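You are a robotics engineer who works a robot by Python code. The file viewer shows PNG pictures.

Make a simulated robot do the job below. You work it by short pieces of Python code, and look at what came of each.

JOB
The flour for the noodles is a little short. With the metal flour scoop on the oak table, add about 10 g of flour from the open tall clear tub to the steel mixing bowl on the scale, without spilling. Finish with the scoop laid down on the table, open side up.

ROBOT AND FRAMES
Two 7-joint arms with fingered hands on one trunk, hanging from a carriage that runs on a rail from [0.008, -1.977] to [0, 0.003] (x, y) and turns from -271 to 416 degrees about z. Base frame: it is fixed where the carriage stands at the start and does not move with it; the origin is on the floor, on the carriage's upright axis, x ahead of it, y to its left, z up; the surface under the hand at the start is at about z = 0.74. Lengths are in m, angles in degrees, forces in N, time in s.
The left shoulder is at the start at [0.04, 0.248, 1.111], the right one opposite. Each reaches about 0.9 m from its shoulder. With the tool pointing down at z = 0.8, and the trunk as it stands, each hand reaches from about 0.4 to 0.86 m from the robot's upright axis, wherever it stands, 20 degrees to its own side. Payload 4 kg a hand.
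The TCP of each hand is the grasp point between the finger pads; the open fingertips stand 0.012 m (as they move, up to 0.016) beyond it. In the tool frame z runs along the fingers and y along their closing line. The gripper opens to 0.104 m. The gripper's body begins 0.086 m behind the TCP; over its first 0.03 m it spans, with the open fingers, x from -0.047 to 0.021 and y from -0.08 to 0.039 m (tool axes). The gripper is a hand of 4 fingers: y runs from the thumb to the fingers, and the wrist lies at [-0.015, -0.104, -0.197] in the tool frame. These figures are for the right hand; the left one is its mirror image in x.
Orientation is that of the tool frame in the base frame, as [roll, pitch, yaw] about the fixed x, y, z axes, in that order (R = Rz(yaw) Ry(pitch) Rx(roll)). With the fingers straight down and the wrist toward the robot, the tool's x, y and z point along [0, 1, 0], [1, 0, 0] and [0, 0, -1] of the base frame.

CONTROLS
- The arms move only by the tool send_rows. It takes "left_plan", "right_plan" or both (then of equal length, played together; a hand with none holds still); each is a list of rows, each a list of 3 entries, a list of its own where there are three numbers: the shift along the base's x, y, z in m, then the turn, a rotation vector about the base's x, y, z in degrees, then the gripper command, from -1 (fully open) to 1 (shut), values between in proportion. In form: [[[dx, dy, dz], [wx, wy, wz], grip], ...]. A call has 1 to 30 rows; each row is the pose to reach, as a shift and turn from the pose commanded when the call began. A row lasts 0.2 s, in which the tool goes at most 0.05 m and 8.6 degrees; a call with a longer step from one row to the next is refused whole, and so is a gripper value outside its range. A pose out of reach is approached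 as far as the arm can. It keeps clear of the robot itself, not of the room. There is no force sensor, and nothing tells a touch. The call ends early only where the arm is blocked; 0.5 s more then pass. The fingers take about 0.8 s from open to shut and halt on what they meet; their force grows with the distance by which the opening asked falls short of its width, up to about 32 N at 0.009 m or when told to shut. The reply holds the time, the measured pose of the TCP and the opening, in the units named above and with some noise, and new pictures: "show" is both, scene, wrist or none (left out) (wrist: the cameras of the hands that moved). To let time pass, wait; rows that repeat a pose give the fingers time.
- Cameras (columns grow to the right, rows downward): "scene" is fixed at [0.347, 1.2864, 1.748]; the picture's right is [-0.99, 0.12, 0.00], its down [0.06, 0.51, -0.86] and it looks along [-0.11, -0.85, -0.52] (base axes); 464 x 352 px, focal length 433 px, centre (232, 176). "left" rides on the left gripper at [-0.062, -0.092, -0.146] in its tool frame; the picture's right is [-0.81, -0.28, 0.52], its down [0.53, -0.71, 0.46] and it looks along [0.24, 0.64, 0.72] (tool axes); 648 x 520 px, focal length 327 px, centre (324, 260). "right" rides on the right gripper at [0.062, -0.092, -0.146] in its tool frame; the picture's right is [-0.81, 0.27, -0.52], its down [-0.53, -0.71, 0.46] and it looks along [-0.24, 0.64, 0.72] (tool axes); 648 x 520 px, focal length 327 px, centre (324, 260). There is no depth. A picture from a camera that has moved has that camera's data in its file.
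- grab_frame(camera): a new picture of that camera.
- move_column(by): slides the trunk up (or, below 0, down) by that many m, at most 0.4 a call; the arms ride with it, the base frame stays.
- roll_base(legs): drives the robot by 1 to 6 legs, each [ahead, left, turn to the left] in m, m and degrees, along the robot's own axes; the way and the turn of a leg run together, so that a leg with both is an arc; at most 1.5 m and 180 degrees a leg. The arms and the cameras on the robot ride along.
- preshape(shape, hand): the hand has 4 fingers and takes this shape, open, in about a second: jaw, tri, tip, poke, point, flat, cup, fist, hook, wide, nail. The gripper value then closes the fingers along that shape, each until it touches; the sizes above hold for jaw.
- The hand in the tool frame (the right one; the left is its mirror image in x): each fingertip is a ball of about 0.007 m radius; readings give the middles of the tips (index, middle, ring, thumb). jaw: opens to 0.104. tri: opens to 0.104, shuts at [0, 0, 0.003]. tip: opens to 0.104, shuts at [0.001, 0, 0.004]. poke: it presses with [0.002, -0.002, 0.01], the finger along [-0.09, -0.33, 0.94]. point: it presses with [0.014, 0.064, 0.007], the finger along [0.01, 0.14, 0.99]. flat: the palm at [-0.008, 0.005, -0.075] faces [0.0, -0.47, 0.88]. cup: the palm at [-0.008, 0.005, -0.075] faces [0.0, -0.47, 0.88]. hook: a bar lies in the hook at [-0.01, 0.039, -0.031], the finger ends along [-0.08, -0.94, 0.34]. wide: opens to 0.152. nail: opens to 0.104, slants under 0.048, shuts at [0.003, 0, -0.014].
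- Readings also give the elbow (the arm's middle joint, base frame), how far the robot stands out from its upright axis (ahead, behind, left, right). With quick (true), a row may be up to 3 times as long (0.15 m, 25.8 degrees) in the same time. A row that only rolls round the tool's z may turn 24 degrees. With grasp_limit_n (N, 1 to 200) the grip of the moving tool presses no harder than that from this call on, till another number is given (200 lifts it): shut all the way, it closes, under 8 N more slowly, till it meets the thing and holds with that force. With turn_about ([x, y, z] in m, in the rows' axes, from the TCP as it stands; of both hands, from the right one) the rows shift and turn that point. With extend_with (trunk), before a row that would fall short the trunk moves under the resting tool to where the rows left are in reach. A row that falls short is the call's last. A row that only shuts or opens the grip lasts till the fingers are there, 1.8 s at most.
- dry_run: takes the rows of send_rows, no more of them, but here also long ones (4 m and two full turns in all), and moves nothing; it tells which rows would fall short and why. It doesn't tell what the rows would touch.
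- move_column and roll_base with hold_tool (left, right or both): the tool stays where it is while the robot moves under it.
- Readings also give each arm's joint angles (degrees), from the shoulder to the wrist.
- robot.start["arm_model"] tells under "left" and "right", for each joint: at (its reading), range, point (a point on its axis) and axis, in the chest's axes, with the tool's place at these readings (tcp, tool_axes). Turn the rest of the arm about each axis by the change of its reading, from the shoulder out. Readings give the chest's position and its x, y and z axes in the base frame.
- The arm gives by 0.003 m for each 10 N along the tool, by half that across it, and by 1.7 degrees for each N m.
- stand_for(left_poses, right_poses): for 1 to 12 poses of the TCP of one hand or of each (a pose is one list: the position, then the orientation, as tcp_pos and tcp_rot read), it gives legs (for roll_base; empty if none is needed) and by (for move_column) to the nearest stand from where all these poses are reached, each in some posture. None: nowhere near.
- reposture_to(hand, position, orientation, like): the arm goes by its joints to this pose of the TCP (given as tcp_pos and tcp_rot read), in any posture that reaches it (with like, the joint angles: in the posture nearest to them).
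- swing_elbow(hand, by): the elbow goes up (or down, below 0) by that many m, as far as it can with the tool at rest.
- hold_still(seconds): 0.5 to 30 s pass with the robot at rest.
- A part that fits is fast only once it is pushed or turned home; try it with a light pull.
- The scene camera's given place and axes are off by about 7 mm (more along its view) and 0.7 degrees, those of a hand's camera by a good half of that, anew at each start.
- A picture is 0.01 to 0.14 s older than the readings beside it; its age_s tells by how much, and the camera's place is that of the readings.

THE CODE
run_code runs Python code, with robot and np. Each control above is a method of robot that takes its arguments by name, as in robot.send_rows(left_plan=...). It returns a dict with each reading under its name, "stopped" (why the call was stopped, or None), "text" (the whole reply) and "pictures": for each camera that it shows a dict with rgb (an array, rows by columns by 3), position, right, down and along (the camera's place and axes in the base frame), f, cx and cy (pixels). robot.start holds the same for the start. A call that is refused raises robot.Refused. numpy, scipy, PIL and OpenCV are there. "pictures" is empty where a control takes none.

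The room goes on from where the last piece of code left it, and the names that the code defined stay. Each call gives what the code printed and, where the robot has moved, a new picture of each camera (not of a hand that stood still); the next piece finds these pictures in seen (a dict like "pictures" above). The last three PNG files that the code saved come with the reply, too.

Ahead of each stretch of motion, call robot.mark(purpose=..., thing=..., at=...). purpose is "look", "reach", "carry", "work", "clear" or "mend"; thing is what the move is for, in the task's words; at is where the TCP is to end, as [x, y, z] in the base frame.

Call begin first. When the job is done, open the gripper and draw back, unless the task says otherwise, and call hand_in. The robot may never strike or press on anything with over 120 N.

Request:
begin()

```text
The code runs in /workdir/runs/start0.
time: 0.0
left_tcp_pos: [0.5779, 0.2624, 1.1218]
left_tcp_rot: [179.8, 0.1, 90.0]
left_gripper_width: 0.1036
left_shape: jaw
left_fingertips: [[-0.0063, 0.0582, 0.0036], [0.0107, 0.0583, 0.0035], [0.0282, 0.0592, -0.0002], [0.0003, -0.0588, 0.0024]]
left_joint angles: [74.4, 40.6, -34.0, 99.7, 54.0, -108.3, 33.8]
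left_elbow: [0.2965, 0.4464, 1.0669]
right_tcp_pos: [0.5519, -0.1922, 1.1679]
right_tcp_rot: [179.9, -0.1, 90.1]
right_gripper_width: 0.1036
right_shape: jaw
right_fingertips: [[0.0062, 0.0587, 0.0022], [-0.0112, 0.0591, 0.0041], [-0.0281, 0.059, 0.0003], [0.0004, -0.0591, 0.0023]]
right_joint angles: [98.5, 43.1, -60.0, 100.2, -108.8, 102.4, -130.4]
right_elbow: [0.2888, -0.4511, 1.1635]
trunk travel left (down, up): [-0.313, 0.45]
robot x, y, heading: [0.0, 0.0007, -0.3]
stands out: [0.656, 0.094, 0.529, 0.532]
chest position: [-0.0004, -0.0008, 1.1117]
chest axes: [[1.0, 0.0, 0.0], [0.0, 1.0, 0.0], [0.0, 0.0, 1.0]]
at 0 s; pictures: scene, right, left
```

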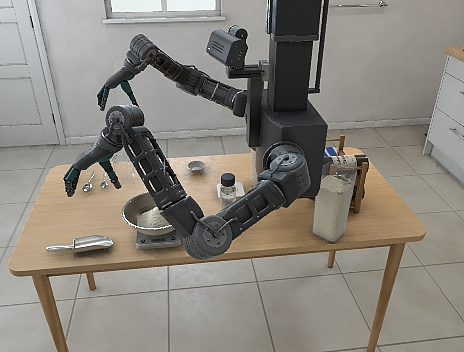

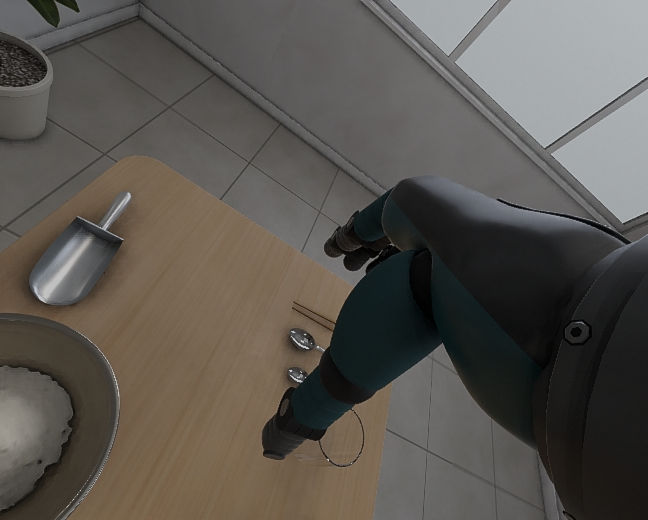

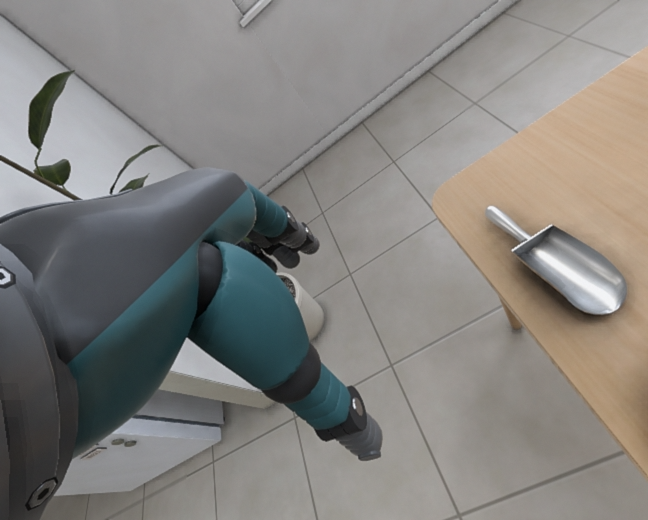

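```python
from PIL import Image
import json
print(robot.start.keys())
for k,v in robot.start['pictures'].items():
    print(k,{kk:(vv if kk!='rgb' else vv.shape) for kk,vv in v.items()})
print(robot.start['arm_model'])
print(robot.start['text'])
P=robot.start['pictures']
im=Image.fromarray(P['scene']['rgb']); im.resize((464*3,352*3),Image.LANCZOS).save('scene.png')
im.crop((20,130,250,290)).resize((230*6,160*6),Image.LANCZOS).save('s1.png')
im.crop((200,120,430,280)).resize((230*6,160*6),Image.LANCZOS).save('s2.png')
```

```text
dict_keys(['stopped', 'text', 'time', 'left_tcp_pos', 'left_tcp_rot', 'left_gripper_width', 'left_shape', 'left_fingertips', 'left_joint angles', 'left_elbow', 'right_tcp_pos', 'right_tcp_rot', 'right_gripper_width', 'right_shape', 'right_fingertips', 'right_joint angles', 'right_elbow', 'trunk travel left (down, up)', 'robot x, y, heading', 'stands out', 'chest position', 'chest axes', 'pictures', 'arm_model'])
scene {'position': array([0.347 , 1.2864, 1.748 ]), 'right': array([-0.9923,  0.1236,  0.    ]), 'down': array([ 0.0639,  0.5131, -0.856 ]), 'along': array([-0.1058, -0.8494, -0.517 ]), 'f': 433.3, 'cx': 232.0, 'cy': 176.0, 'age_s': 0.089, 'rgb': (352, 464, 3)}
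right {'position': array([ 0.4586, -0.1292,  1.3148]), 'right': array([ 0.2735, -0.811 ,  0.5171]), 'down': array([-0.714 , -0.5315, -0.4557]), 'along': array([ 0.6445, -0.2447, -0.7244]), 'f': 327.3, 'cx': 324.0, 'cy': 260.0, 'age_s': 0.049, 'rgb': (520, 648, 3)}
left {'position': array([0.487 , 0.1992, 1.2686]), 'right': array([-0.2743, -0.8106, -0.5175]), 'down': array([-0.7129,  0.5325, -0.4562]), 'along': array([ 0.6453,  0.2439, -0.7239]), 'f': 327.3, 'cx': 324.0, 'cy': 260.0, 'age_s': 0.051, 'rgb': (520, 648, 3)}
{'left': {'at': [74.44, 40.6, -34.02, 99.74, 54.02, -108.29, 33.84], 'range': [[-66.0, 170.0], [-23.0, 147.0], [-147.0, 147.0], [2.0, 144.0], [-164.0, 164.0], [-115.0, 115.0], [-172.0, 172.0]], 'point': [[0.04, 0.1765, 0.0], [0.04, 0.2483, 0.0], [0.1112, 0.3116, -0.0198], [0.295, 0.4464, -0.0445], [0.3697, 0.4044, 0.0345], [0.4752, 0.278, 0.2079], [0.5082, 0.278, 0.1639]], 'axis': [[0.0, -1.0, 0.0], [0.2683, 0.0, 0.9633], [-0.7315, -0.6507, 0.2037], [0.3695, -0.6294, -0.6836], [-0.441, 0.5288, -0.7252], [-0.4448, -0.8306, -0.3351], [-0.6018, 0.0001, 0.7987]], 'slides': [False, False, False, False, False, False, False], 'tcp': [0.5796, 0.263, 0.0106], 'tool_axes': [[0.0001, 1.0, 0.0], [1.0, -0.0001, 0.0], [0.0, 0.0, -1.0]]}, 'right': {'at': [98.47, 43.14, -60.0, 100.2, -108.84, 102.42, -130.39], 'range': [[-66.0, 170.0], [-23.0, 147.0], [-147.0, 147.0], [2.0, 144.0], [-164.0, 164.0], [-115.0, 115.0], [-172.0, 172.0]], 'point': [[0.04, -0.1765, 0.0], [0.04, -0.2483, 0.0], [0.1102, -0.3148, 0.0105], [0.2899, -0.4507, 0.0528], [0.3569, -0.3844, 0.1215], [0.4468, -0.2068, 0.2538], [0.4799, -0.2067, 0.2099]], 'axis': [[0.0, -1.0, 0.0], [0.1473, 0.0, -0.9891], [0.7217, -0.6838, 0.1075], [-0.4657, -0.3648, 0.8062], [0.3762, 0.743, 0.5535], [-0.6077, 0.6488, -0.458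], [0.6021, 0.0004, -0.7984]], 'slides': [False, False, False, False, False, False, False], 'tcp': [0.5513, -0.1916, 0.0566], 'tool_axes': [[0.0007, 1.0, 0.001], [1.0, -0.0007, 0.0004], [0.0004, 0.001, -1.0]]}}
time: 0.0
left_tcp_pos: [0.5779, 0.2624, 1.1218]
left_tcp_rot: [179.8, 0.1, 90.0]
left_gripper_width: 0.1036
left_shape: jaw
left_fingertips: [[-0.0063, 0.0582, 0.0036], [0.0107, 0.0583, 0.0035], [0.0282, 0.0592, -0.0002], [0.0003, -0.0588, 0.0024]]
left_joint angles: [74.4, 40.6, -34.0, 99.7, 54.0, -108.3, 33.8]
left_elbow: [0.2965, 0.4464, 1.0669]
right_tcp_pos: [0.5519, -0.1922, 1.1679]
right_tcp_rot: [179.9, -0.1, 90.1]
right_gripper_width: 0.1036
right_shape: jaw
right_fingertips: [[0.0062, 0.0587, 0.0022], [-0.0112, 0.0591, 0.0041], [-0.0281, 0.059, 0.0003], [0.0004, -0.0591, 0.0023]]
right_joint angles: [98.5, 43.1, -60.0, 100.2, -108.8, 102.4, -130.4]
right_elbow: [0.2888, -0.4511, 1.1635]
trunk travel left (down, up): [-0.313, 0.45]
robot x, y, heading: [0.0, 0.0007, -0.3]
stands out: [0.656, 0.094, 0.529, 0.532]
chest position: [-0.0004, -0.0008, 1.1117]
chest axes: [[1.0, 0.0, 0.0], [0.0, 1.0, 0.0], [0.0, 0.0, 1.0]]
at 0 s; pictures: scene.png, s1.png, s2.png
```

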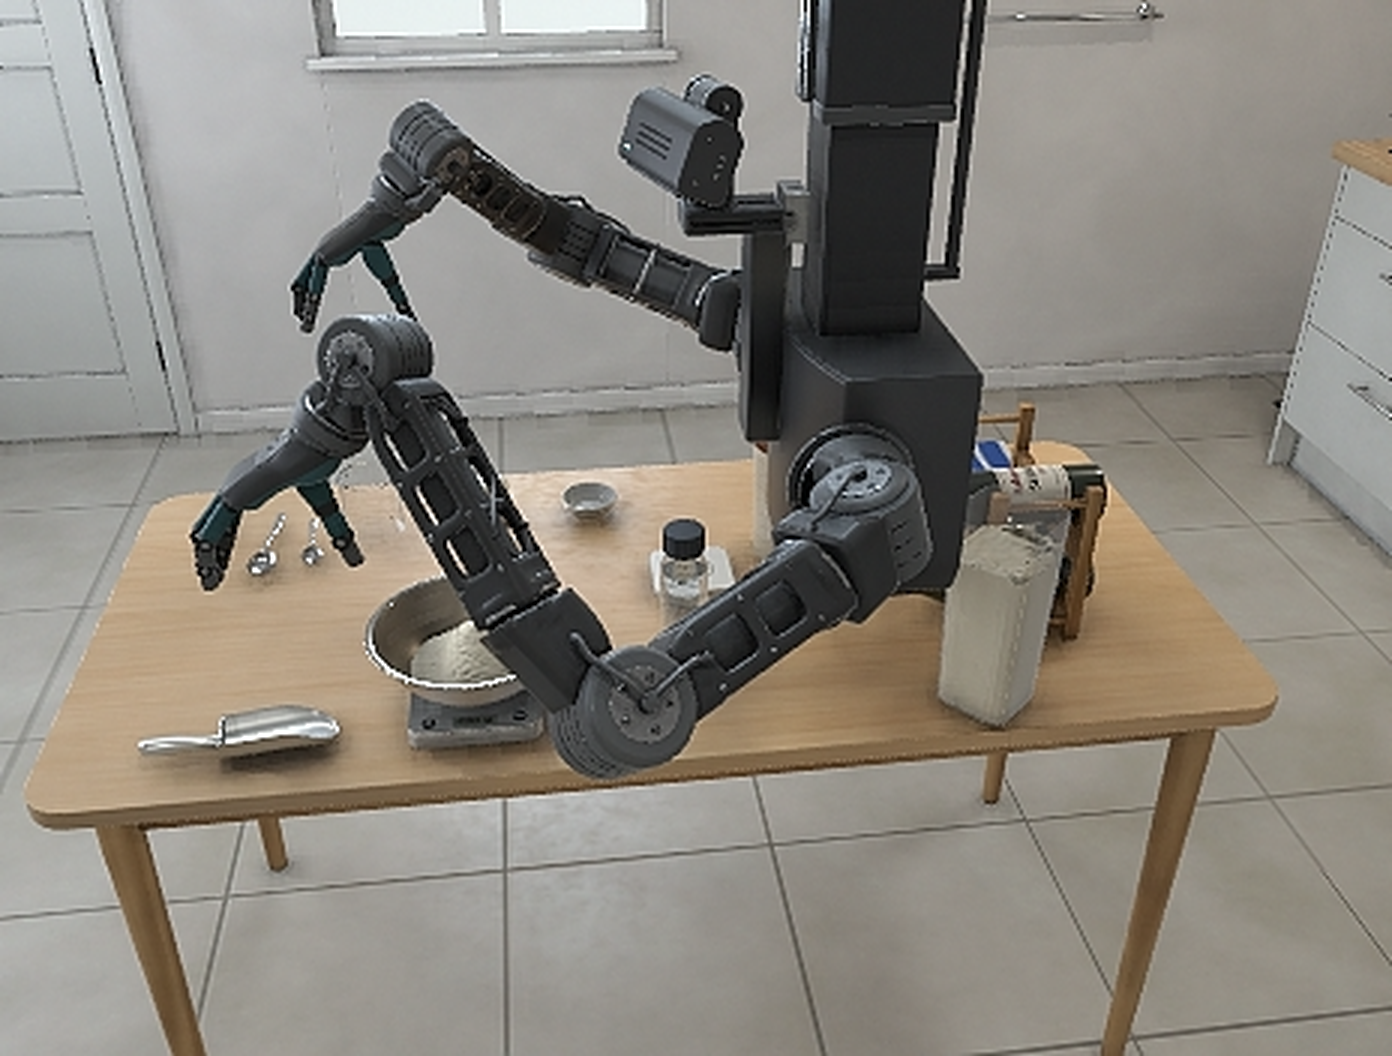

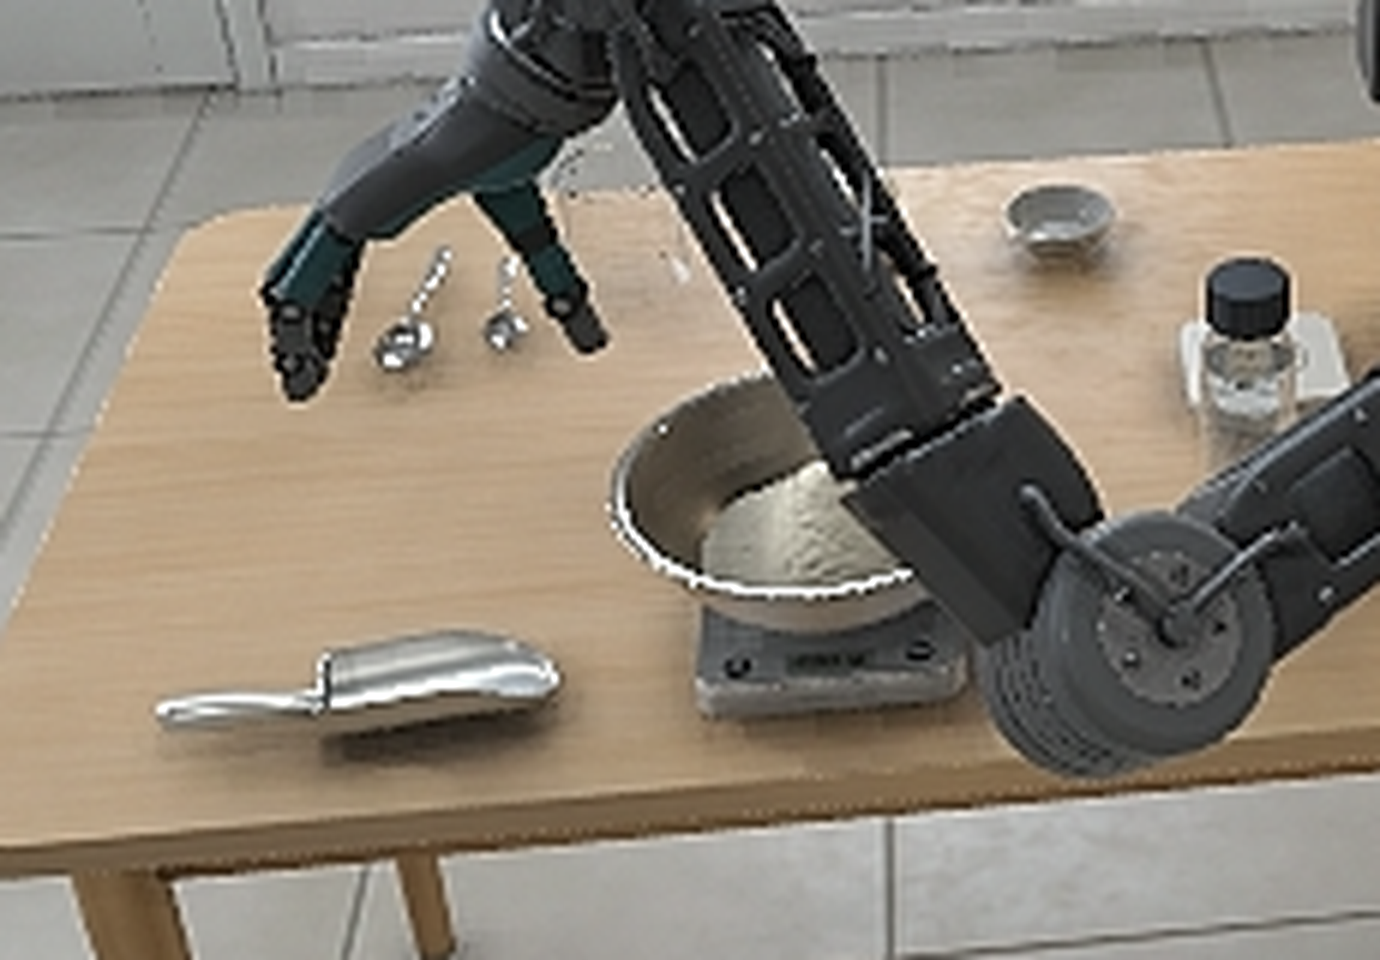

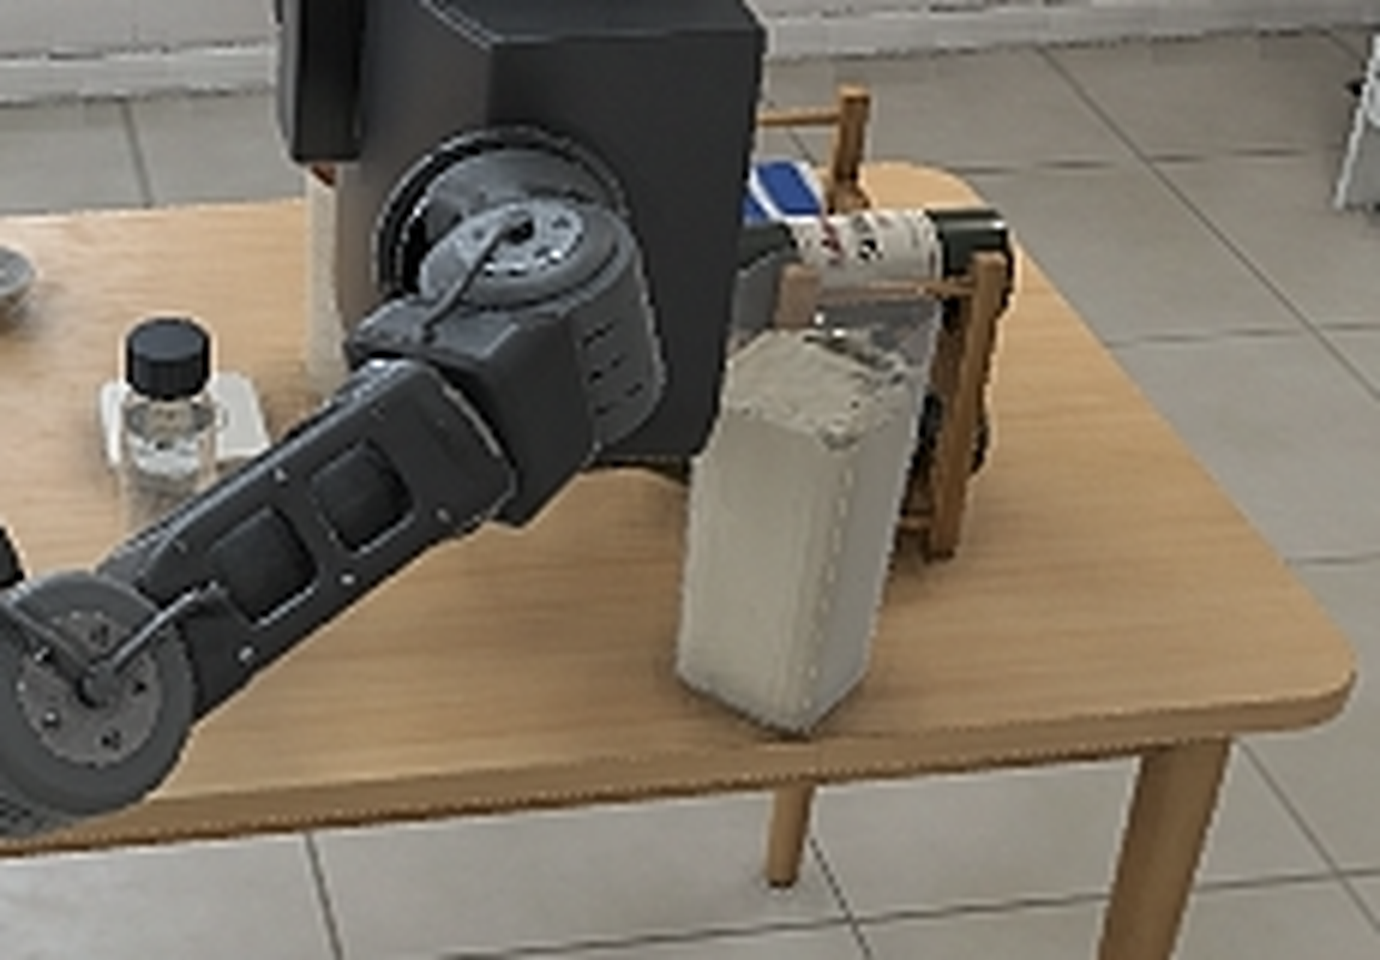

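```python
from scipy.spatial.transform import Rotation as Rot
np.set_printoptions(precision=4,suppress=True,linewidth=150)
def ray(p,u,v):
    d=p['along']+p['right']*(u-p['cx'])/p['f']+p['down']*(v-p['cy'])/p['f']
    return np.array(p['position']),d/np.linalg.norm(d)
def onz(p,u,v,z):
    o,d=ray(p,u,v); return o+d*(z-o[2])/d[2]
def proj(p,X):
    X=np.atleast_2d(X)-p['position']
    z=X@p['along']
    return np.stack([p['cx']+p['f']*(X@p['right'])/z,p['cy']+p['f']*(X@p['down'])/z],-1)
def tri(obs):
    A=np.zeros((3,3));b=np.zeros(3)
    for p,u,v in obs:
        o,d=ray(p,u,v);M=np.eye(3)-np.outer(d,d);A+=M;b+=M@o
    X=np.linalg.solve(A,b)
    return X,[np.round(proj(p,X)[0]-[u,v],1) for p,u,v in obs]
def crop(p,box,s,name,grid=10):
    from PIL import ImageDraw
    im=Image.fromarray(p['rgb'] if isinstance(p,dict) else p).crop(box).resize(((box[2]-box[0])*s,(box[3]-box[1])*s),Image.BICUBIC)
    d=ImageDraw.Draw(im)
    if grid:
        for x in range((box[0]//grid+1)*grid,box[2],grid):
            d.line([((x-box[0])*s,0),((x-box[0])*s,8)],fill='red'); d.text(((x-box[0])*s+2,8),str(x),fill='red')
        for y in range((box[1]//grid+1)*grid,box[3],grid):
            d.line([(0,(y-box[1])*s),(8,(y-box[1])*s)],fill='red'); d.text((10,(y-box[1])*s-4),str(y),fill='red')
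    im.save(name); return im
S=P['scene']
for n,(u,v) in dict(tFL=(8,270),tFR=(427,236),tBL=(52,166),tBR=(360,147),tubB1=(313,232),tubB2=(334,242),tubB3=(344,232),scale1=(136,249),scale2=(181,246),bottle=(228,212),dish=(196,172),rack=(357,213)).items():
    print(n,onz(S,u,v,0.74))
print(tri([(P['left'],490,210),(P['right'],127,195),(S,46.5,248.5)]))
print(tri([(P['left'],490,210),(P['right'],127,195)]))
crop(P['left'],(470,190,640,330),7,'a.png');crop(P['right'],(10,180,150,320),7,'b.png')
# average scene frames
fr=[robot.grab_frame(camera='scene') for i in range(12)]
print(fr[0].keys())
```

```text
tFL [0.951 0.136 0.74 ]
tFR [-0.5151  0.1401  0.74  ]
tBL [ 0.9652 -0.5636  0.74  ]
tBR [-0.5371 -0.5713  0.74  ]
tubB1 [-0.1076  0.0658  0.74  ]
tubB2 [-0.1663  0.1308  0.74  ]
tubB3 [-0.2216  0.08    0.74  ]
scale1 [0.5373 0.0816 0.74  ]
scale2 [0.3798 0.0849 0.74  ]
bottle [ 0.1905 -0.0983  0.74  ]
dish [ 0.2996 -0.4251  0.74  ]
rack [-0.3134 -0.0288  0.74  ]
(array([0.8285, 0.0697, 0.7638]), [array([-5.1,  1.5]), array([ 5.2, -1. ]), array([ 3. , -0.2])])
(array([0.8108, 0.0677, 0.7827]), [array([0.7, 1. ]), array([ 0.7, -0.9])])
dict_keys(['stopped', 'text', 'taken', 'pictures'])
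at 0 s; pictures: a.png, b.png
```

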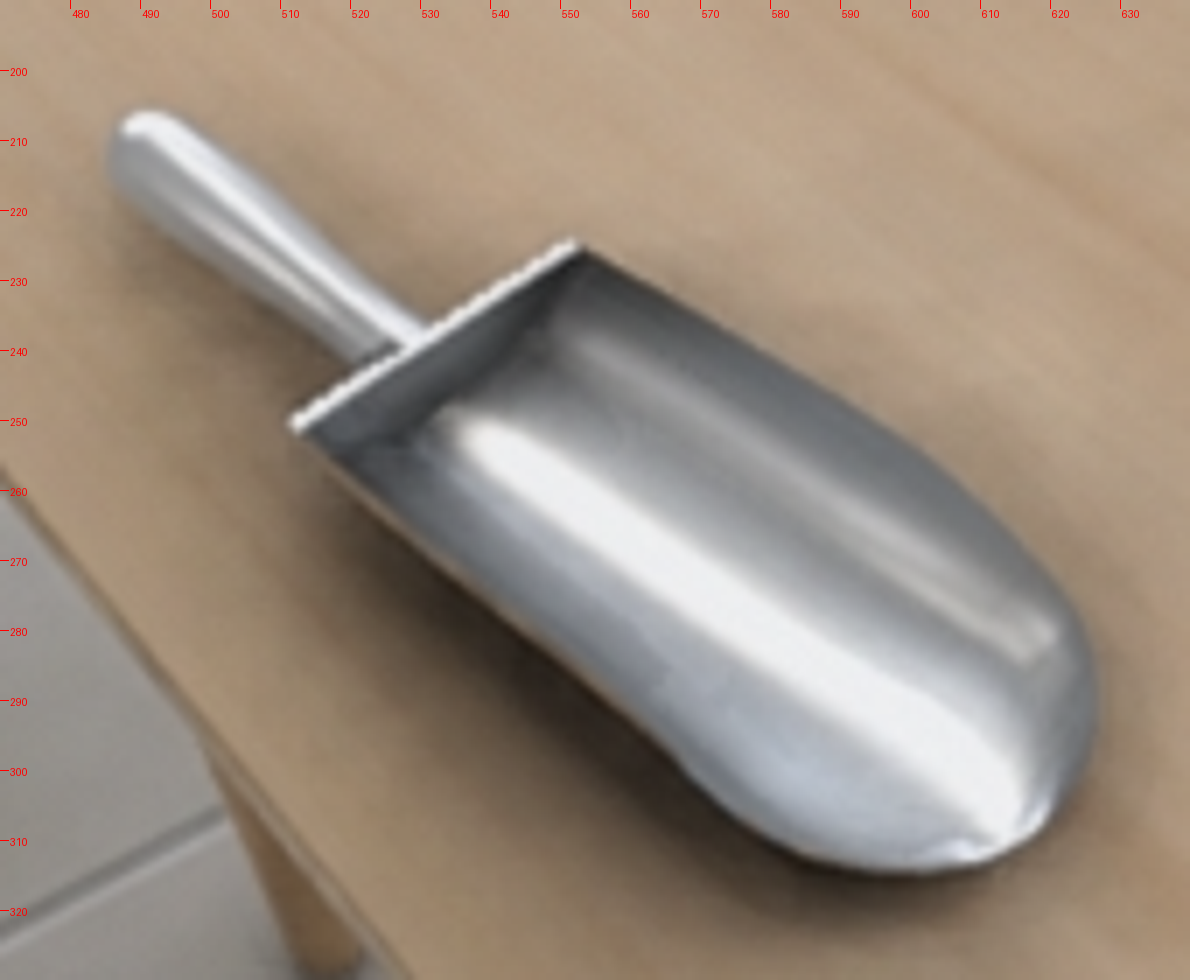

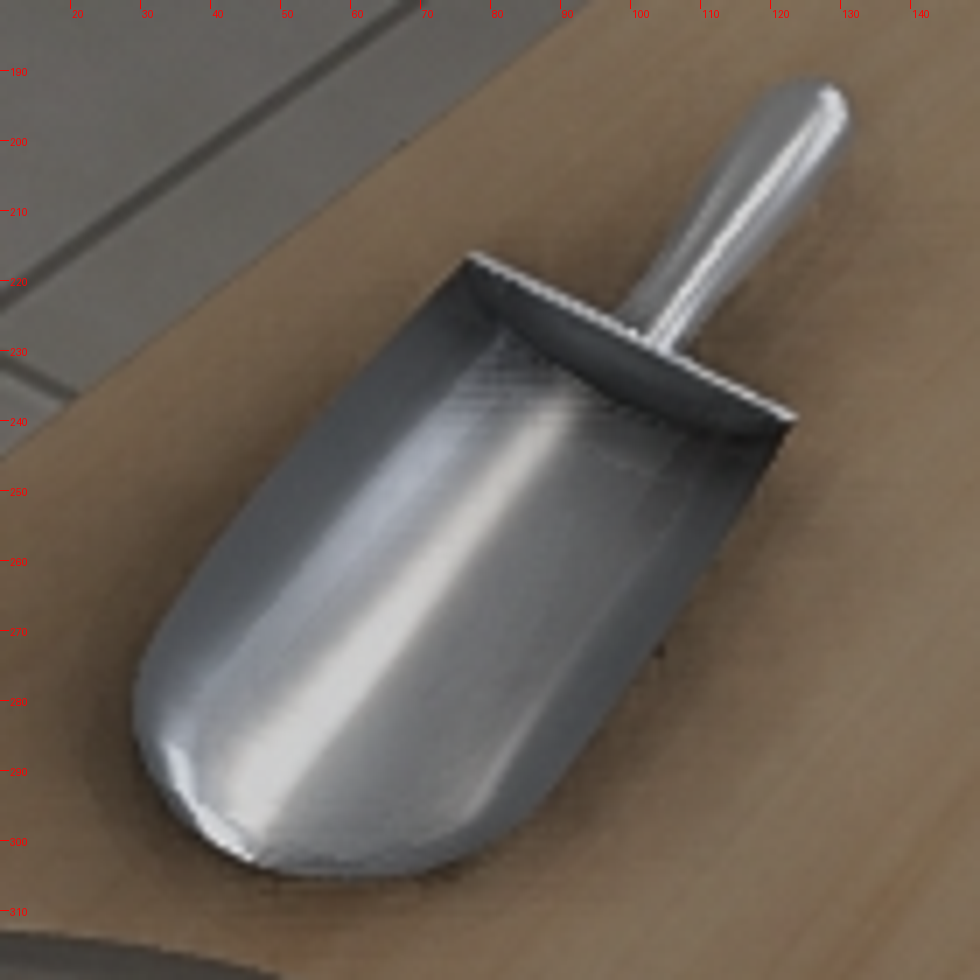

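```python
L=P['left'];Rr=P['right']
print('back corner +y',tri([(L,511.5,250.5),(Rr,77,216.5)]))
print('back corner -y',tri([(L,552,224.5),(Rr,123.5,239.5)]))
print('handle end centre',tri([(L,491.5,212),(Rr,124.5,197.5)]))
print('tip',tri([(L,615,311),(Rr,44,302)]))
print('neck',tri([(L,526,240),(Rr,104,227)]))
avg=np.mean([f['pictures']['scene']['rgb'].astype(float) for f in fr],0).astype(np.uint8)
crop(avg,(295,150,385,250),11,'a.png');crop(avg,(110,185,200,255),13,'b.png');crop(avg,(35,220,125,265),14,'c.png')
```

```text
back corner +y (array([0.7249, 0.088 , 0.793 ]), [array([0.9, 1.3]), array([ 1. , -1.2])])
back corner -y (array([0.7353, 0.0213, 0.7815]), [array([0.8, 1. ]), array([ 0.7, -0.9])])
handle end centre (array([0.8057, 0.068 , 0.7816]), [array([1.1, 1.4]), array([ 1. , -1.4])])
tip (array([0.6024, 0.0415, 0.7657]), [array([0.6, 0.7]), array([ 0.6, -0.6])])
neck (array([0.7406, 0.058 , 0.7723]), [array([0.2, 0.2]), array([ 0.2, -0.2])])
at 0 s; pictures: a.png, b.png, c.png
```

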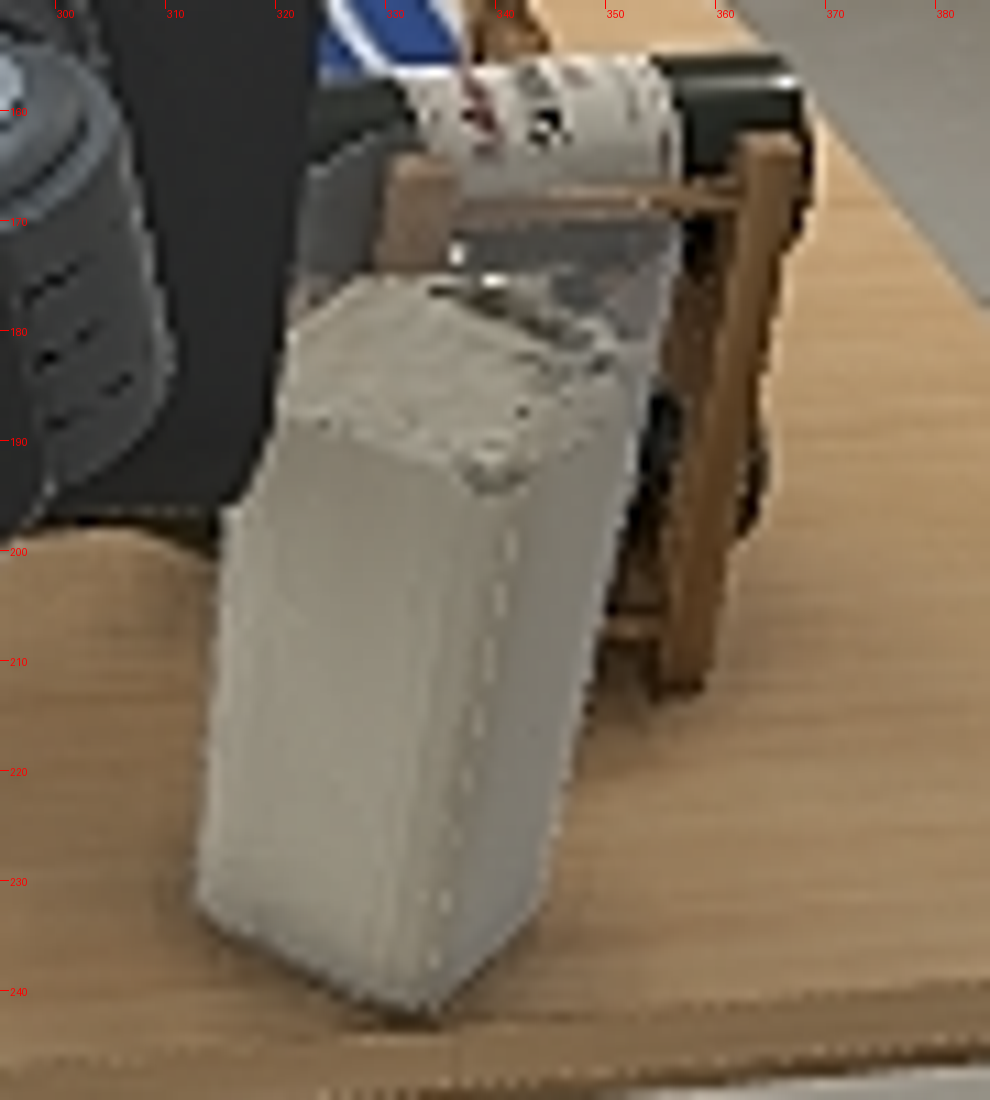

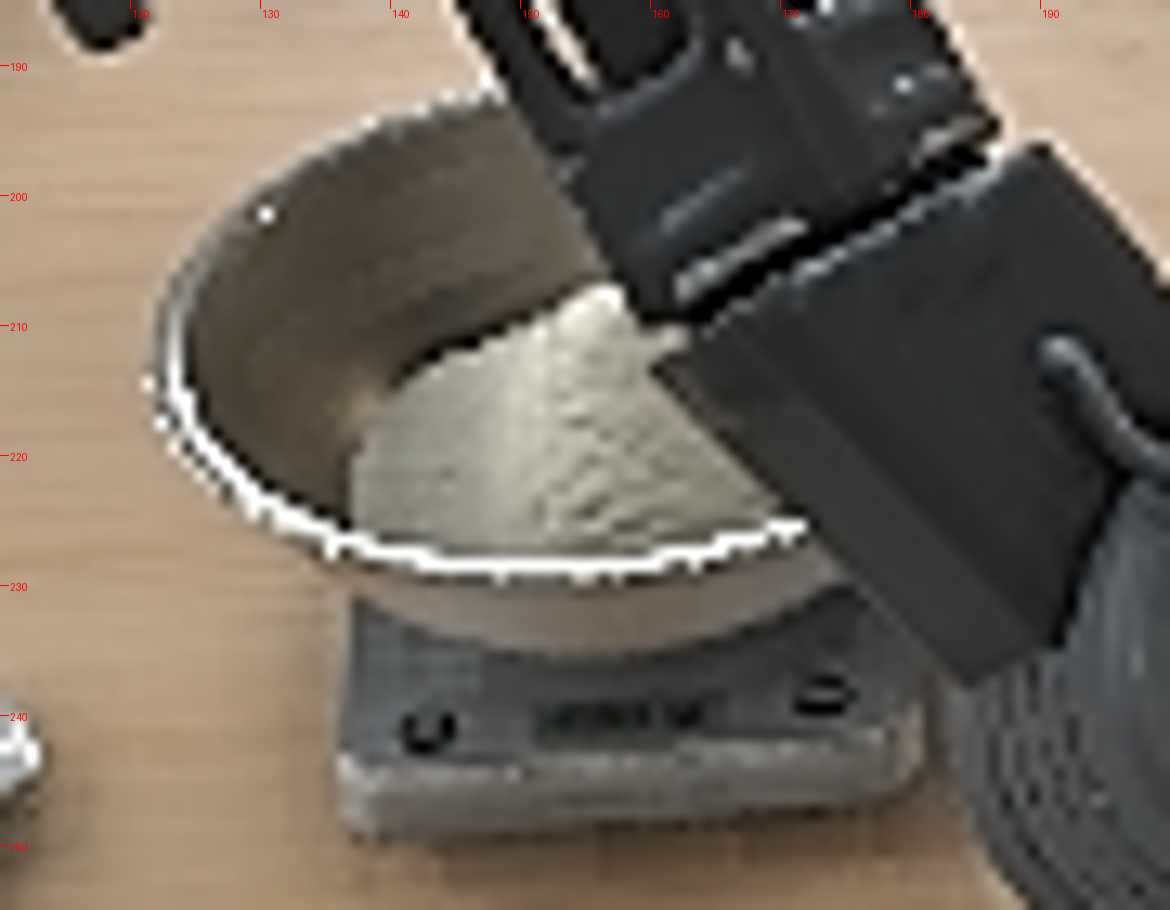

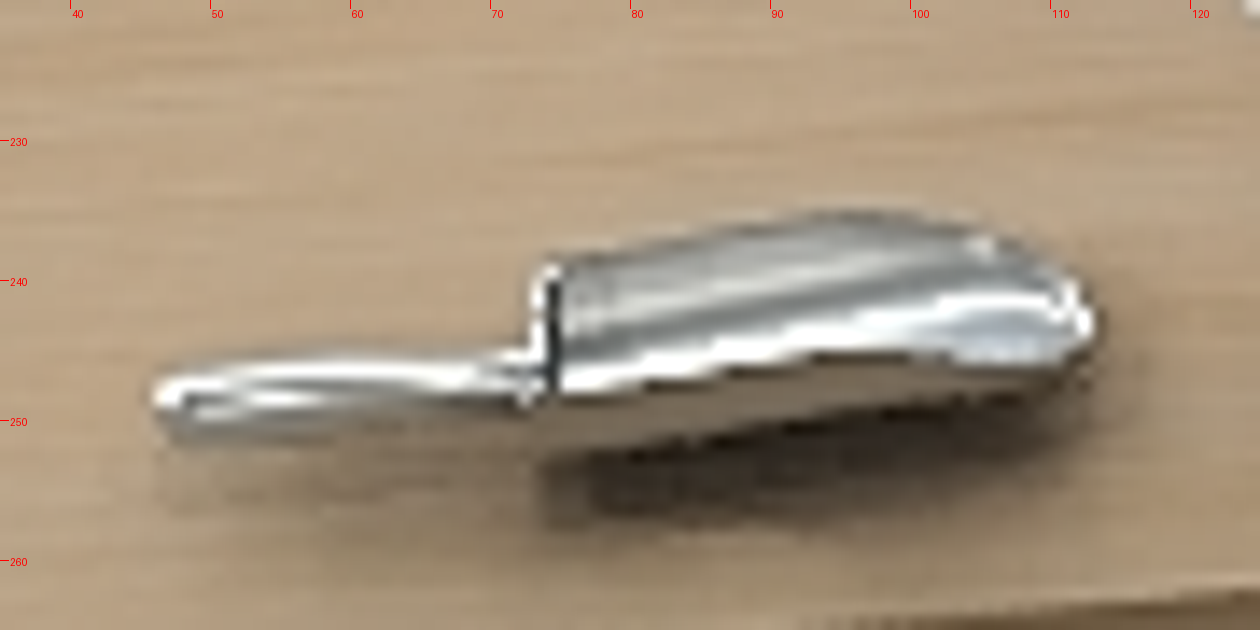

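```python
def ony(p,u,v,y):
    o,d=ray(p,u,v); return o+d*(y-o[1])/d[1]
def height(p,base,u,v):
    o,d=ray(p,u,v); t=((base[:2]-o[:2])@d[:2])/(d[:2]@d[:2]); return o+t*d
for zt in (0.74,0.75):
    c=onz(S,328.5,231.5,zt); print('tub',c,height(S,c,340,168.5),height(S,c,336,184))
    for uv in [(313,232.5),(333,243),(344,232)]: print(onz(S,*uv,zt))
    r=onz(S,357,213,zt); print('rack',r,height(S,r,365,163))
    r=onz(S,255,183,zt); print('tall',r,height(S,r,253,147))
    r=onz(S,228,210,zt); print('bottle',r,height(S,r,228,177))
for y in (0.1,0.14,0.17): print('trunk', ony(S,316,196,y), ony(S,326,125,y), ony(S,282,126,y))
for u,v in [(122.5,212),(152,229),(152,192)]: print('bowl',[onz(S,u,v,z) for z in (0.84,0.86,0.88)])
for u,v in [(0,314),(60,321),(105,360),(119,410),(105,465),(60,519)]: print('bowlR',[onz(Rr,u,v,z) for z in (0.84,0.86,0.88)])
print('table corner', tri([(L,433,200),(Rr,118,160)]))
crop(avg,(225,100,385,220),8,'a.png')
```

```text
tub [-0.1655  0.0701  0.74  ] [-0.1724  0.073   1.0116] [-0.1673  0.0708  0.9487]
[-0.1067  0.0687  0.74  ]
[-0.1609  0.1358  0.74  ]
[-0.2216  0.08    0.74  ]
rack [-0.3134 -0.0288  0.74  ] [-0.3097 -0.0306  0.9654]
tall [ 0.048  -0.2983  0.74  ] [ 0.061  -0.3007  0.9168]
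bottle [ 0.1889 -0.1118  0.74  ] [ 0.1882 -0.1117  0.8937]
tub [-0.1604  0.0821  0.75  ] [-0.1673  0.0851  1.0189] [-0.1622  0.0829  0.9566]
[-0.1022  0.0808  0.75  ]
[-0.1559  0.1472  0.75  ]
[-0.216  0.092  0.75 ]
rack [-0.3068 -0.0157  0.75  ] [-0.3032 -0.0176  0.9732]
tall [ 0.051  -0.2826  0.75  ] [ 0.0638 -0.2849  0.925 ]
bottle [ 0.1905 -0.0979  0.75  ] [ 0.1897 -0.0978  0.9022]
trunk [-0.0899  0.1     0.9245] [-0.0945  0.1     1.1887] [0.045  0.1    1.1932]
trunk [-0.0751  0.14    0.9523] [-0.0796  0.14    1.2076] [0.0552 0.14   1.2119]
trunk [-0.0641  0.17    0.9731] [-0.0685  0.17    1.2217] [0.0628 0.17   1.2259]
bowl [array([ 0.579 , -0.0074,  0.84  ]), array([0.5739, 0.0211, 0.86  ]), array([0.5688, 0.0496, 0.88  ])]
bowl [array([0.4715, 0.1042, 0.84  ]), array([0.4687, 0.1302, 0.86  ]), array([0.466 , 0.1563, 0.88  ])]
bowl [array([ 0.479 , -0.1258,  0.84  ]), array([ 0.4761, -0.0947,  0.86  ]), array([ 0.4732, -0.0636,  0.88  ])]
bowlR [array([0.5513, 0.0411, 0.84  ]), array([0.5474, 0.0339, 0.86  ]), array([0.5435, 0.0268, 0.88  ])]
bowlR [array([ 0.5712, -0.009 ,  0.84  ]), array([ 0.5664, -0.0141,  0.86  ]), array([ 0.5617, -0.0192,  0.88  ])]
bowlR [array([ 0.5541, -0.076 ,  0.84  ]), array([ 0.5501, -0.0782,  0.86  ]), array([ 0.5461, -0.0805,  0.88  ])]
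bowlR [array([ 0.5137, -0.1218,  0.84  ]), array([ 0.5114, -0.1221,  0.86  ]), array([ 0.5091, -0.1224,  0.88  ])]
bowlR [array([ 0.4636, -0.1414,  0.84  ]), array([ 0.4634, -0.1409,  0.86  ]), array([ 0.4632, -0.1404,  0.88  ])]
bowlR [array([ 0.414 , -0.1327,  0.84  ]), array([ 0.4159, -0.1326,  0.86  ]), array([ 0.4178, -0.1324,  0.88  ])]
table corner (array([0.8773, 0.1254, 0.7846]), [array([4.8, 5.8]), array([ 3.4, -6.6])])
at 0 s; pictures: a.png
```

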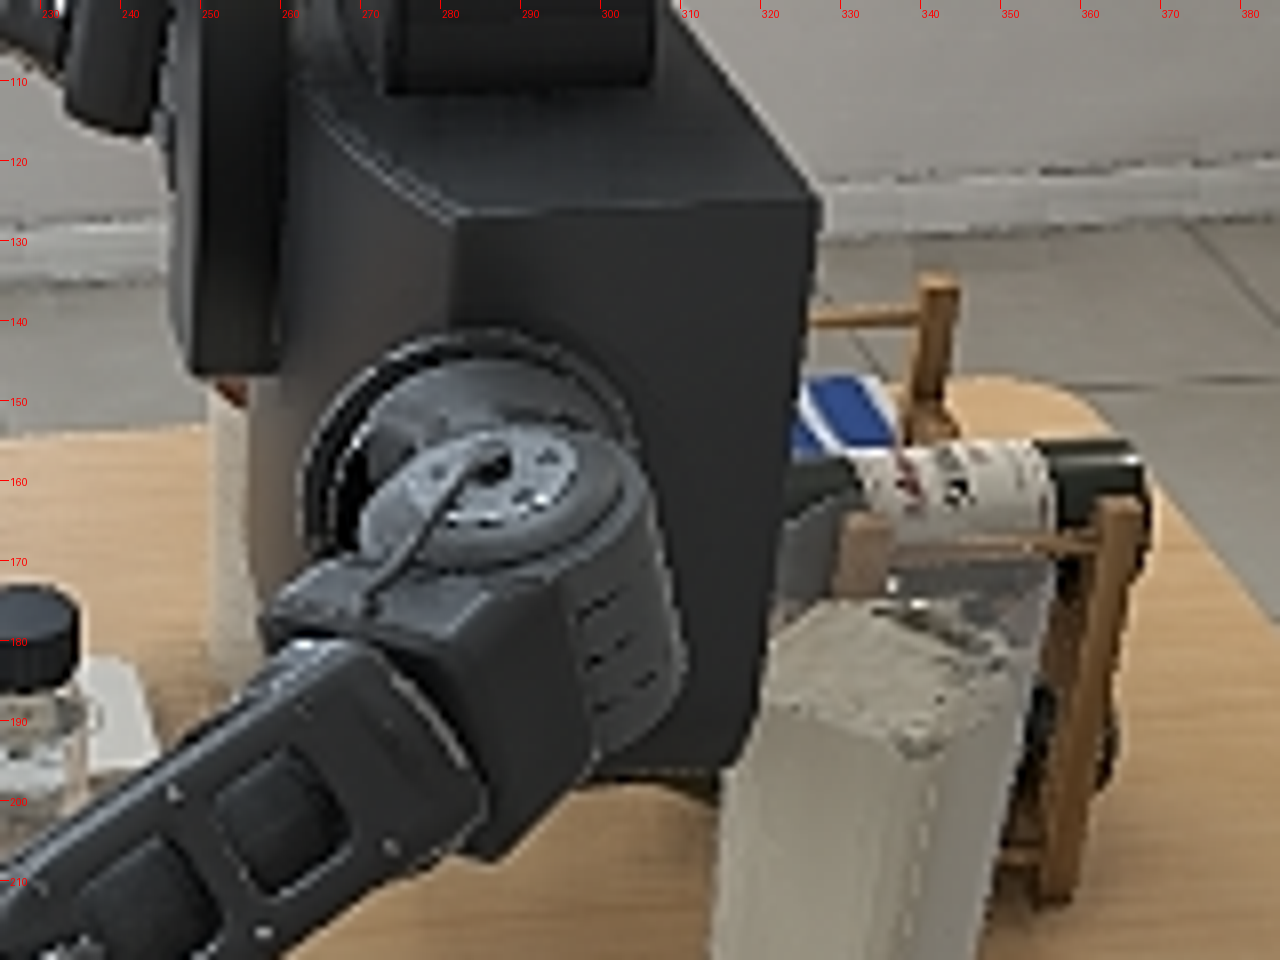

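```python
from scipy.optimize import least_squares
AM=robot.start['arm_model']
def Rz(a): return Rot.from_euler('z',a,degrees=True).as_matrix()
def Ry(a): return Rot.from_euler('y',a,degrees=True).as_matrix()
def Rx(a): return Rot.from_euler('x',a,degrees=True).as_matrix()
def eul(R): return Rot.from_matrix(R).as_euler('xyz',degrees=True)
def mat(e): return Rot.from_euler('xyz',e,degrees=True).as_matrix()
def fk(h,q):
    m=AM[h];R=np.eye(3);t=np.zeros(3);pts=[]
    for i in range(7):
        a=np.array(m['axis'][i]);p=np.array(m['point'][i])
        pts.append(R@p+t)
        Ri=Rot.from_rotvec(a/np.linalg.norm(a)*np.radians(q[i]-m['at'][i])).as_matrix()
        t=R@(p-Ri@p)+t;R=R@Ri
    return R@np.array(m['tcp'])+t,R@np.array(m['tool_axes']).T,np.array(pts)
def ik(h,pos,R,stand,q0,w=0.0003):
    y,hd,z=stand;B=Rz(hd);c=np.array([0,y,z])
    p=B.T@(np.array(pos)-c);Rt=B.T@R
    rg=np.array(AM[h]['range']);q0=np.clip(q0,rg[:,0]+1,rg[:,1]-1)
    def f(q):
        a,b,_=fk(h,q)
        return np.r_[(a-p)*10,Rot.from_matrix(b@Rt.T).as_rotvec(),w*(q-q0)/10]
    r=least_squares(f,q0,bounds=(rg[:,0],rg[:,1]))
    a,b,pts=fk(h,r.x)
    return r.x,np.linalg.norm(r.fun[:3])/10,np.degrees(np.linalg.norm(r.fun[3:6])),pts@B.T+c
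def scoopR(yaw,pitch,roll=0): return Rz(yaw)@Ry(pitch)@Rx(roll)   # x to tip, z open side; pitch>0 tip down
def G_of(tilt): return np.diag([1,-1,-1.])@Ry(tilt)
print(G_of(8))
q0=np.array(robot.start['right_joint angles'])
for hd in (40,50,60,70,80):
  for z in (1.2,1.25):
    for tilt in (0,8):
        q,e,er,pts=ik('right',[0.765,0.06,0.775],scoopR(187,0)@G_of(tilt),(0,hd,z),q0)
        print(hd,z,tilt,q.round(0),round(e,4),round(er,1),pts[3].round(2),round(np.linalg.norm(pts[5]-pts[1]),3))
Rg=scoopR(187,0)@G_of(5)
print(robot.stand_for(right_poses=[[0.765,0.06,0.775,*eul(Rg)]])['text'])
print(robot.stand_for(right_poses=[[-0.05,0.1,1.1,*eul(scoopR(200,50)@G_of(5))]])['text'])
```

```text
[[ 0.9903  0.      0.1392]
 [ 0.     -1.      0.    ]
 [ 0.1392  0.     -0.9903]]
40 1.2 0 [  81.   38. -147.   31. -164.  -60. -106.] 0.0028 5.3 [ 0.51 -0.14  1.13] 0.668
40 1.2 8 [  69.   28. -147.    4. -164.  -75.  -95.] 0.0008 1.2 [ 0.48 -0.1   1.07] 0.678
40 1.25 0 [  74.   33. -147.   23. -164.  -58. -105.] 0.0 0.1 [ 0.5  -0.12  1.15] 0.675
40 1.25 8 [  68.   29. -146.   10. -163.  -65.  -99.] 0.004 4.9 [ 0.48 -0.1   1.12] 0.679
50 1.2 0 [  86.   57. -147.   46. -164.  -55. -112.] 0.0049 8.3 [ 0.54 -0.15  1.16] 0.646
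50 1.2 8 [ 102.   73. -147.   86. -116.    1. -172.] 0.0102 33.3 [ 0.52 -0.24  1.2 ] 0.537
50 1.25 0 [  81.   53. -147.   44. -164.  -49. -112.] 0.001 1.9 [ 0.54 -0.13  1.19] 0.65
50 1.25 8 [  72.   46. -145.   26. -164.  -64. -103.] 0.0 0.0 [ 0.53 -0.1   1.15] 0.672
60 1.2 0 [ -66.  114.   -0.   65. -159.  -43. -117.] 0.0004 0.4 [ 0.56 -0.12  1.22] 0.602
60 1.2 8 [ -66.  114.    0.   65. -161.  -45. -111.] 0.0056 5.6 [ 0.56 -0.12  1.23] 0.605
60 1.25 0 [  83.   69. -147.   53. -164.  -48. -117.] 0.0021 3.2 [ 0.56 -0.13  1.21] 0.632
60 1.25 8 [  78.   64. -147.   42. -164.  -58. -108.] 0.0004 0.6 [ 0.56 -0.1   1.19] 0.653
70 1.2 0 [ -26.  101.  -39.   69. -164.  -43. -118.] 0.0 0.0 [ 0.56 -0.12  1.23] 0.591
70 1.2 8 [ -54.  101.  -14.   59. -164.  -55. -111.] 0.0 0.0 [ 0.57 -0.1   1.21] 0.618
70 1.25 0 [ -66.   97.   -0.   63. -163.  -42. -121.] 0.0009 0.8 [ 0.57 -0.11  1.24] 0.609
70 1.25 8 [  78.   79. -147.   49. -164.  -56. -112.] 0.0003 0.4 [ 0.57 -0.09  1.21] 0.64
80 1.2 0 [  40.  104. -107.   70. -164.  -46. -122.] 0.0 0.0 [ 0.56 -0.1   1.23] 0.588
80 1.2 8 [  32.   99. -103.   61. -164.  -56. -114.] 0.0 0.0 [ 0.57 -0.08  1.21] 0.615
80 1.25 0 [  43.   96. -117.   63. -154.  -47. -128.] 0.0 0.0 [ 0.57 -0.07  1.24] 0.61
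80 1.25 8 [  41.   90. -118.   52. -155.  -58. -119.] 0.0 0.0 [ 0.57 -0.05  1.22] 0.635
legs: [[0.0, 0.0, 60.0]]
by: 0.1
legs: []
by: 0.3
at 0 s; pictures: scene
```

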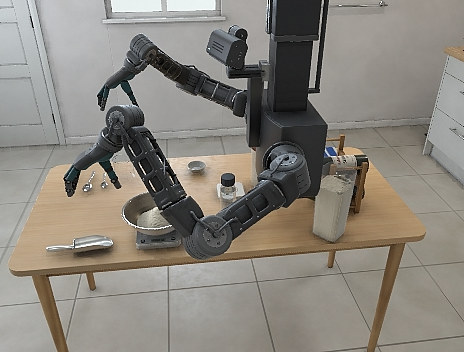

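```python
from scipy.spatial.transform import Slerp
def interp(p0,R0,p1,R1,s):
    return np.array(p0)*(1-s)+np.array(p1)*s, Rot.from_rotvec(Rot.from_matrix(R1@R0.T).as_rotvec()*s).as_matrix()@R0
def track(h,q,a,b,st0,st1=None,n=10,verbose=False):
    st1=st0 if st1 is None else st1
    worst=0
    for i in range(1,n+1):
        s=i/n;p,R=interp(*a,*b,s);st=np.array(st0)*(1-s)+np.array(st1)*s
        q,e,er,pts=ik(h,p,R,st,q,w=0.002);worst=max(worst,e+er*0.002)
        if verbose: print('   ',q.round(0),round(e,4),round(er,1),pts[3].round(2))
    print(h,q.round(0),'worst',round(worst,4),'elbow',pts[3].round(2),'wrist',pts[5].round(2),'d',round(np.linalg.norm(pts[5]-pts[1]),3))
    return q
def world(h,q,st):
    p,R,pts=fk(h,q);B=Rz(st[1]);return B@p+[0,st[0],st[2]],B@R
G=G_of(5)
for hd in (50,55,60,70):
    st=(0,hd,1.25);print('heading',hd)
    a=world('right',q0,st);b=([0.765,0.06,0.87],scoopR(187,0)@G);c=([0.765,0.06,0.775],scoopR(187,0)@G)
    q=track('right',q0,a,b,st,verbose=hd==60);q=track('right',q,b,c,st,n=3)
```

```text
heading 50
right [ 111.   78. -147.   92. -119.   10. -172.] worst 0.0782 elbow [ 0.51 -0.27  1.25] wrist [ 0.68 -0.03  1.05] d 0.513
right [  77.   49. -147.   35. -164.  -58. -106.] worst 0.0733 elbow [ 0.53 -0.11  1.17] wrist [ 0.81 -0.04  0.97] d 0.664
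heading 55
right [ -66.  123.   -1.   62. -158.  -51. -109.] worst 0.0421 elbow [ 0.55 -0.12  1.29] wrist [ 0.81 -0.04  1.07] d 0.612
right [ -66.  120.    0.   78. -143.  -22. -131.] worst 0.0631 elbow [ 0.55 -0.14  1.29] wrist [ 0.73 -0.04  1.  ] d 0.566
heading 60
    [  92.   54.  -59.  108. -106.   96. -135.] 0.0 0.0 [ 0.55 -0.03  1.27]
    [  86.   65.  -58.  113. -103.   87. -142.] 0.0 0.0 [ 0.56 -0.09  1.25]
    [  80.   75.  -59.  115.  -99.   78. -151.] 0.0 0.0 [ 0.56 -0.15  1.25]
    [  75.   84.  -62.  115.  -95.   67. -162.] 0.0 0.0 [ 0.54 -0.2   1.25]
    [  71.   91.  -65.  114.  -90.   59. -172.] 0.0007 1.8 [ 0.53 -0.23  1.25]
    [  23.  101.  -31.  115.  -90.   43. -172.] 0.0034 9.7 [ 0.52 -0.25  1.3 ]
    [   4.  114.  -30.  114.  -90.   21. -172.] 0.0053 16.1 [ 0.51 -0.22  1.37]
    [ -40.  142.  -32.   92. -128.  -44. -118.] 0.0 0.0 [ 0.51 -0.04  1.42]
    [ -50.  135.  -29.   80. -131.  -50. -121.] 0.0 0.0 [ 0.54 -0.05  1.37]
    [ -65.  129.  -22.   64. -132.  -58. -122.] 0.0 0.0 [ 0.55 -0.06  1.31]
right [ -65.  129.  -22.   64. -132.  -58. -122.] worst 0.0375 elbow [ 0.55 -0.06  1.31] wrist [ 0.81 -0.04  1.07] d 0.606
right [ -66.  112.    0.   73. -153.  -28. -124.] worst 0.0432 elbow [ 0.56 -0.13  1.27] wrist [ 0.75 -0.04  0.99] d 0.58
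heading 70
right [ -46.  116.  -39.   69. -139.  -57. -124.] worst 0.0378 elbow [ 0.57 -0.05  1.32] wrist [ 0.81 -0.04  1.07] d 0.592
right [ -66.   98.   -0.   63. -164.  -43. -117.] worst 0.012 elbow [ 0.57 -0.11  1.24] wrist [ 0.79 -0.04  0.98] d 0.61
at 0 s; pictures: none, as the robot has not moved
```

```python
rng=np.random.default_rng(0)
def sols(h,pos,R,st,n=40):
    rg=np.array(AM[h]['range']);out=[]
    for i in range(n):
        qq=rng.uniform(rg[:,0],rg[:,1])
        q,e,er,pts=ik(h,pos,R,st,qq,w=1e-5)
        if e<0.001 and er<0.5:
            out.append((np.min(np.minimum(q-rg[:,0],rg[:,1]-q)),q,pts[3]))
    out.sort(key=lambda x:-x[0]);return out
import time;t=time.time()
for m,q,el in sols('right',[0.765,0.06,0.775],scoopR(187,0)@G,(0,60,1.25),60): print(round(m),q.round(0),el.round(2))
print(time.time()-t)
```

```text
47 [ 41.  73. -77.  49. -31.  54.  88.] [ 0.54 -0.16  1.16]
47 [ 38.  72. -71.  49. -34.  54.  89.] [ 0.54 -0.17  1.16]
47 [ 27.  71. -53.  49. -44.  57.  92.] [ 0.53 -0.17  1.14]
47 [ 27.  71. -53.  49. -44.  57.  92.] [ 0.53 -0.17  1.14]
47 [ 23.  69. -44.  49. -49.  58.  94.] [ 0.53 -0.17  1.13]
47 [ 13.  62. -18.  49. -68.  64.  98.] [ 0.51 -0.18  1.1 ]
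44 [ 10.  56.  -2.  49. -84.  71. 100.] [ 0.5  -0.17  1.07]
44 [ 10.  55.  -1.  49. -85.  71. 100.] [ 0.5  -0.17  1.07]
41 [ 10.  52.   5.  49. -91.  74. 100.] [ 0.49 -0.16  1.06]
38 [ 11.  48.  12.  49.  81. -77. -80.] [ 0.48 -0.15  1.05]
38 [ 11.  48.  13.  49. -99.  77. 100.] [ 0.48 -0.15  1.05]
29 [  67.   72. -118.   49.   -9.   51.   79.] [ 0.55 -0.14  1.19]
29 [ 17.  39.  31.  49.  58. -86. -84.] [ 0.47 -0.11  1.02]
28 [ 17.  38.  32.  49.  57. -87. -84.] [ 0.47 -0.11  1.02]
25 [ 64.  25. 113.  49. 131.  90.  57.] [0.5  0.05 1.12]
25 [ 64.  25. 113.  49. 131.  90.  58.] [0.5  0.05 1.12]
23 [ 23.  33.  44.  49.  42. -92. -88.] [ 0.46 -0.08  1.02]
23 [ 61.  24. 107.  49. 138.  92.  60.] [0.49 0.04 1.1 ]
22 [  71.   71. -125.   49.   -4.   51.   77.] [ 0.55 -0.14  1.19]
21 [  72.   71. -126.   49.   -3.   51.   77.] [ 0.55 -0.14  1.19]
14 [  27.   29.   53.   49. -150.   95.   88.] [ 0.46 -0.06  1.02]
13 [  76.   32.  134.   49.  -76.  -79. -128.] [0.53 0.03 1.17]
12 [ 76.  32. 135.  49. 103.  79.  52.] [0.53 0.03 1.17]
10 [  29.   28.   56.   49. -154.   96.   86.] [ 0.46 -0.05  1.02]
7 [ 79.  34. 140.  49.  97.  76.  51.] [0.53 0.03 1.18]
7 [ 79.  34. 140.  49.  97.  76.  51.] [0.53 0.03 1.18]
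6 [  79.   68. -141.   49.    7.   51.   73.] [ 0.56 -0.12  1.2 ]
5 [  80.   68. -142.   49.    8.   51.   72.] [ 0.56 -0.12  1.2 ]
5 [  80.   36.  142.   49.  -86.  -75. -129.] [0.53 0.02 1.18]
3 [ 81.  36. 144.  49.  92.  74.  51.] [0.54 0.02 1.19]
0 [  59.   73. -104.   49.  164.  -52.  -98.] [ 0.55 -0.15  1.18]
0 [ 82.  38. 147.  49.  88.  72.  51.] [0.54 0.01 1.19]
0 [  82.   38.  147.   49.  -92.  -72. -129.] [0.54 0.01 1.19]
0 [ 82.  38. 147.  49.  88.  72.  51.] [0.54 0.01 1.19]
0 [ 48.  22.  88.  49. 164.  97.  69.] [0.47 0.02 1.06]
120.3313660621643
at 0 s; pictures: none, as the robot has not moved
```

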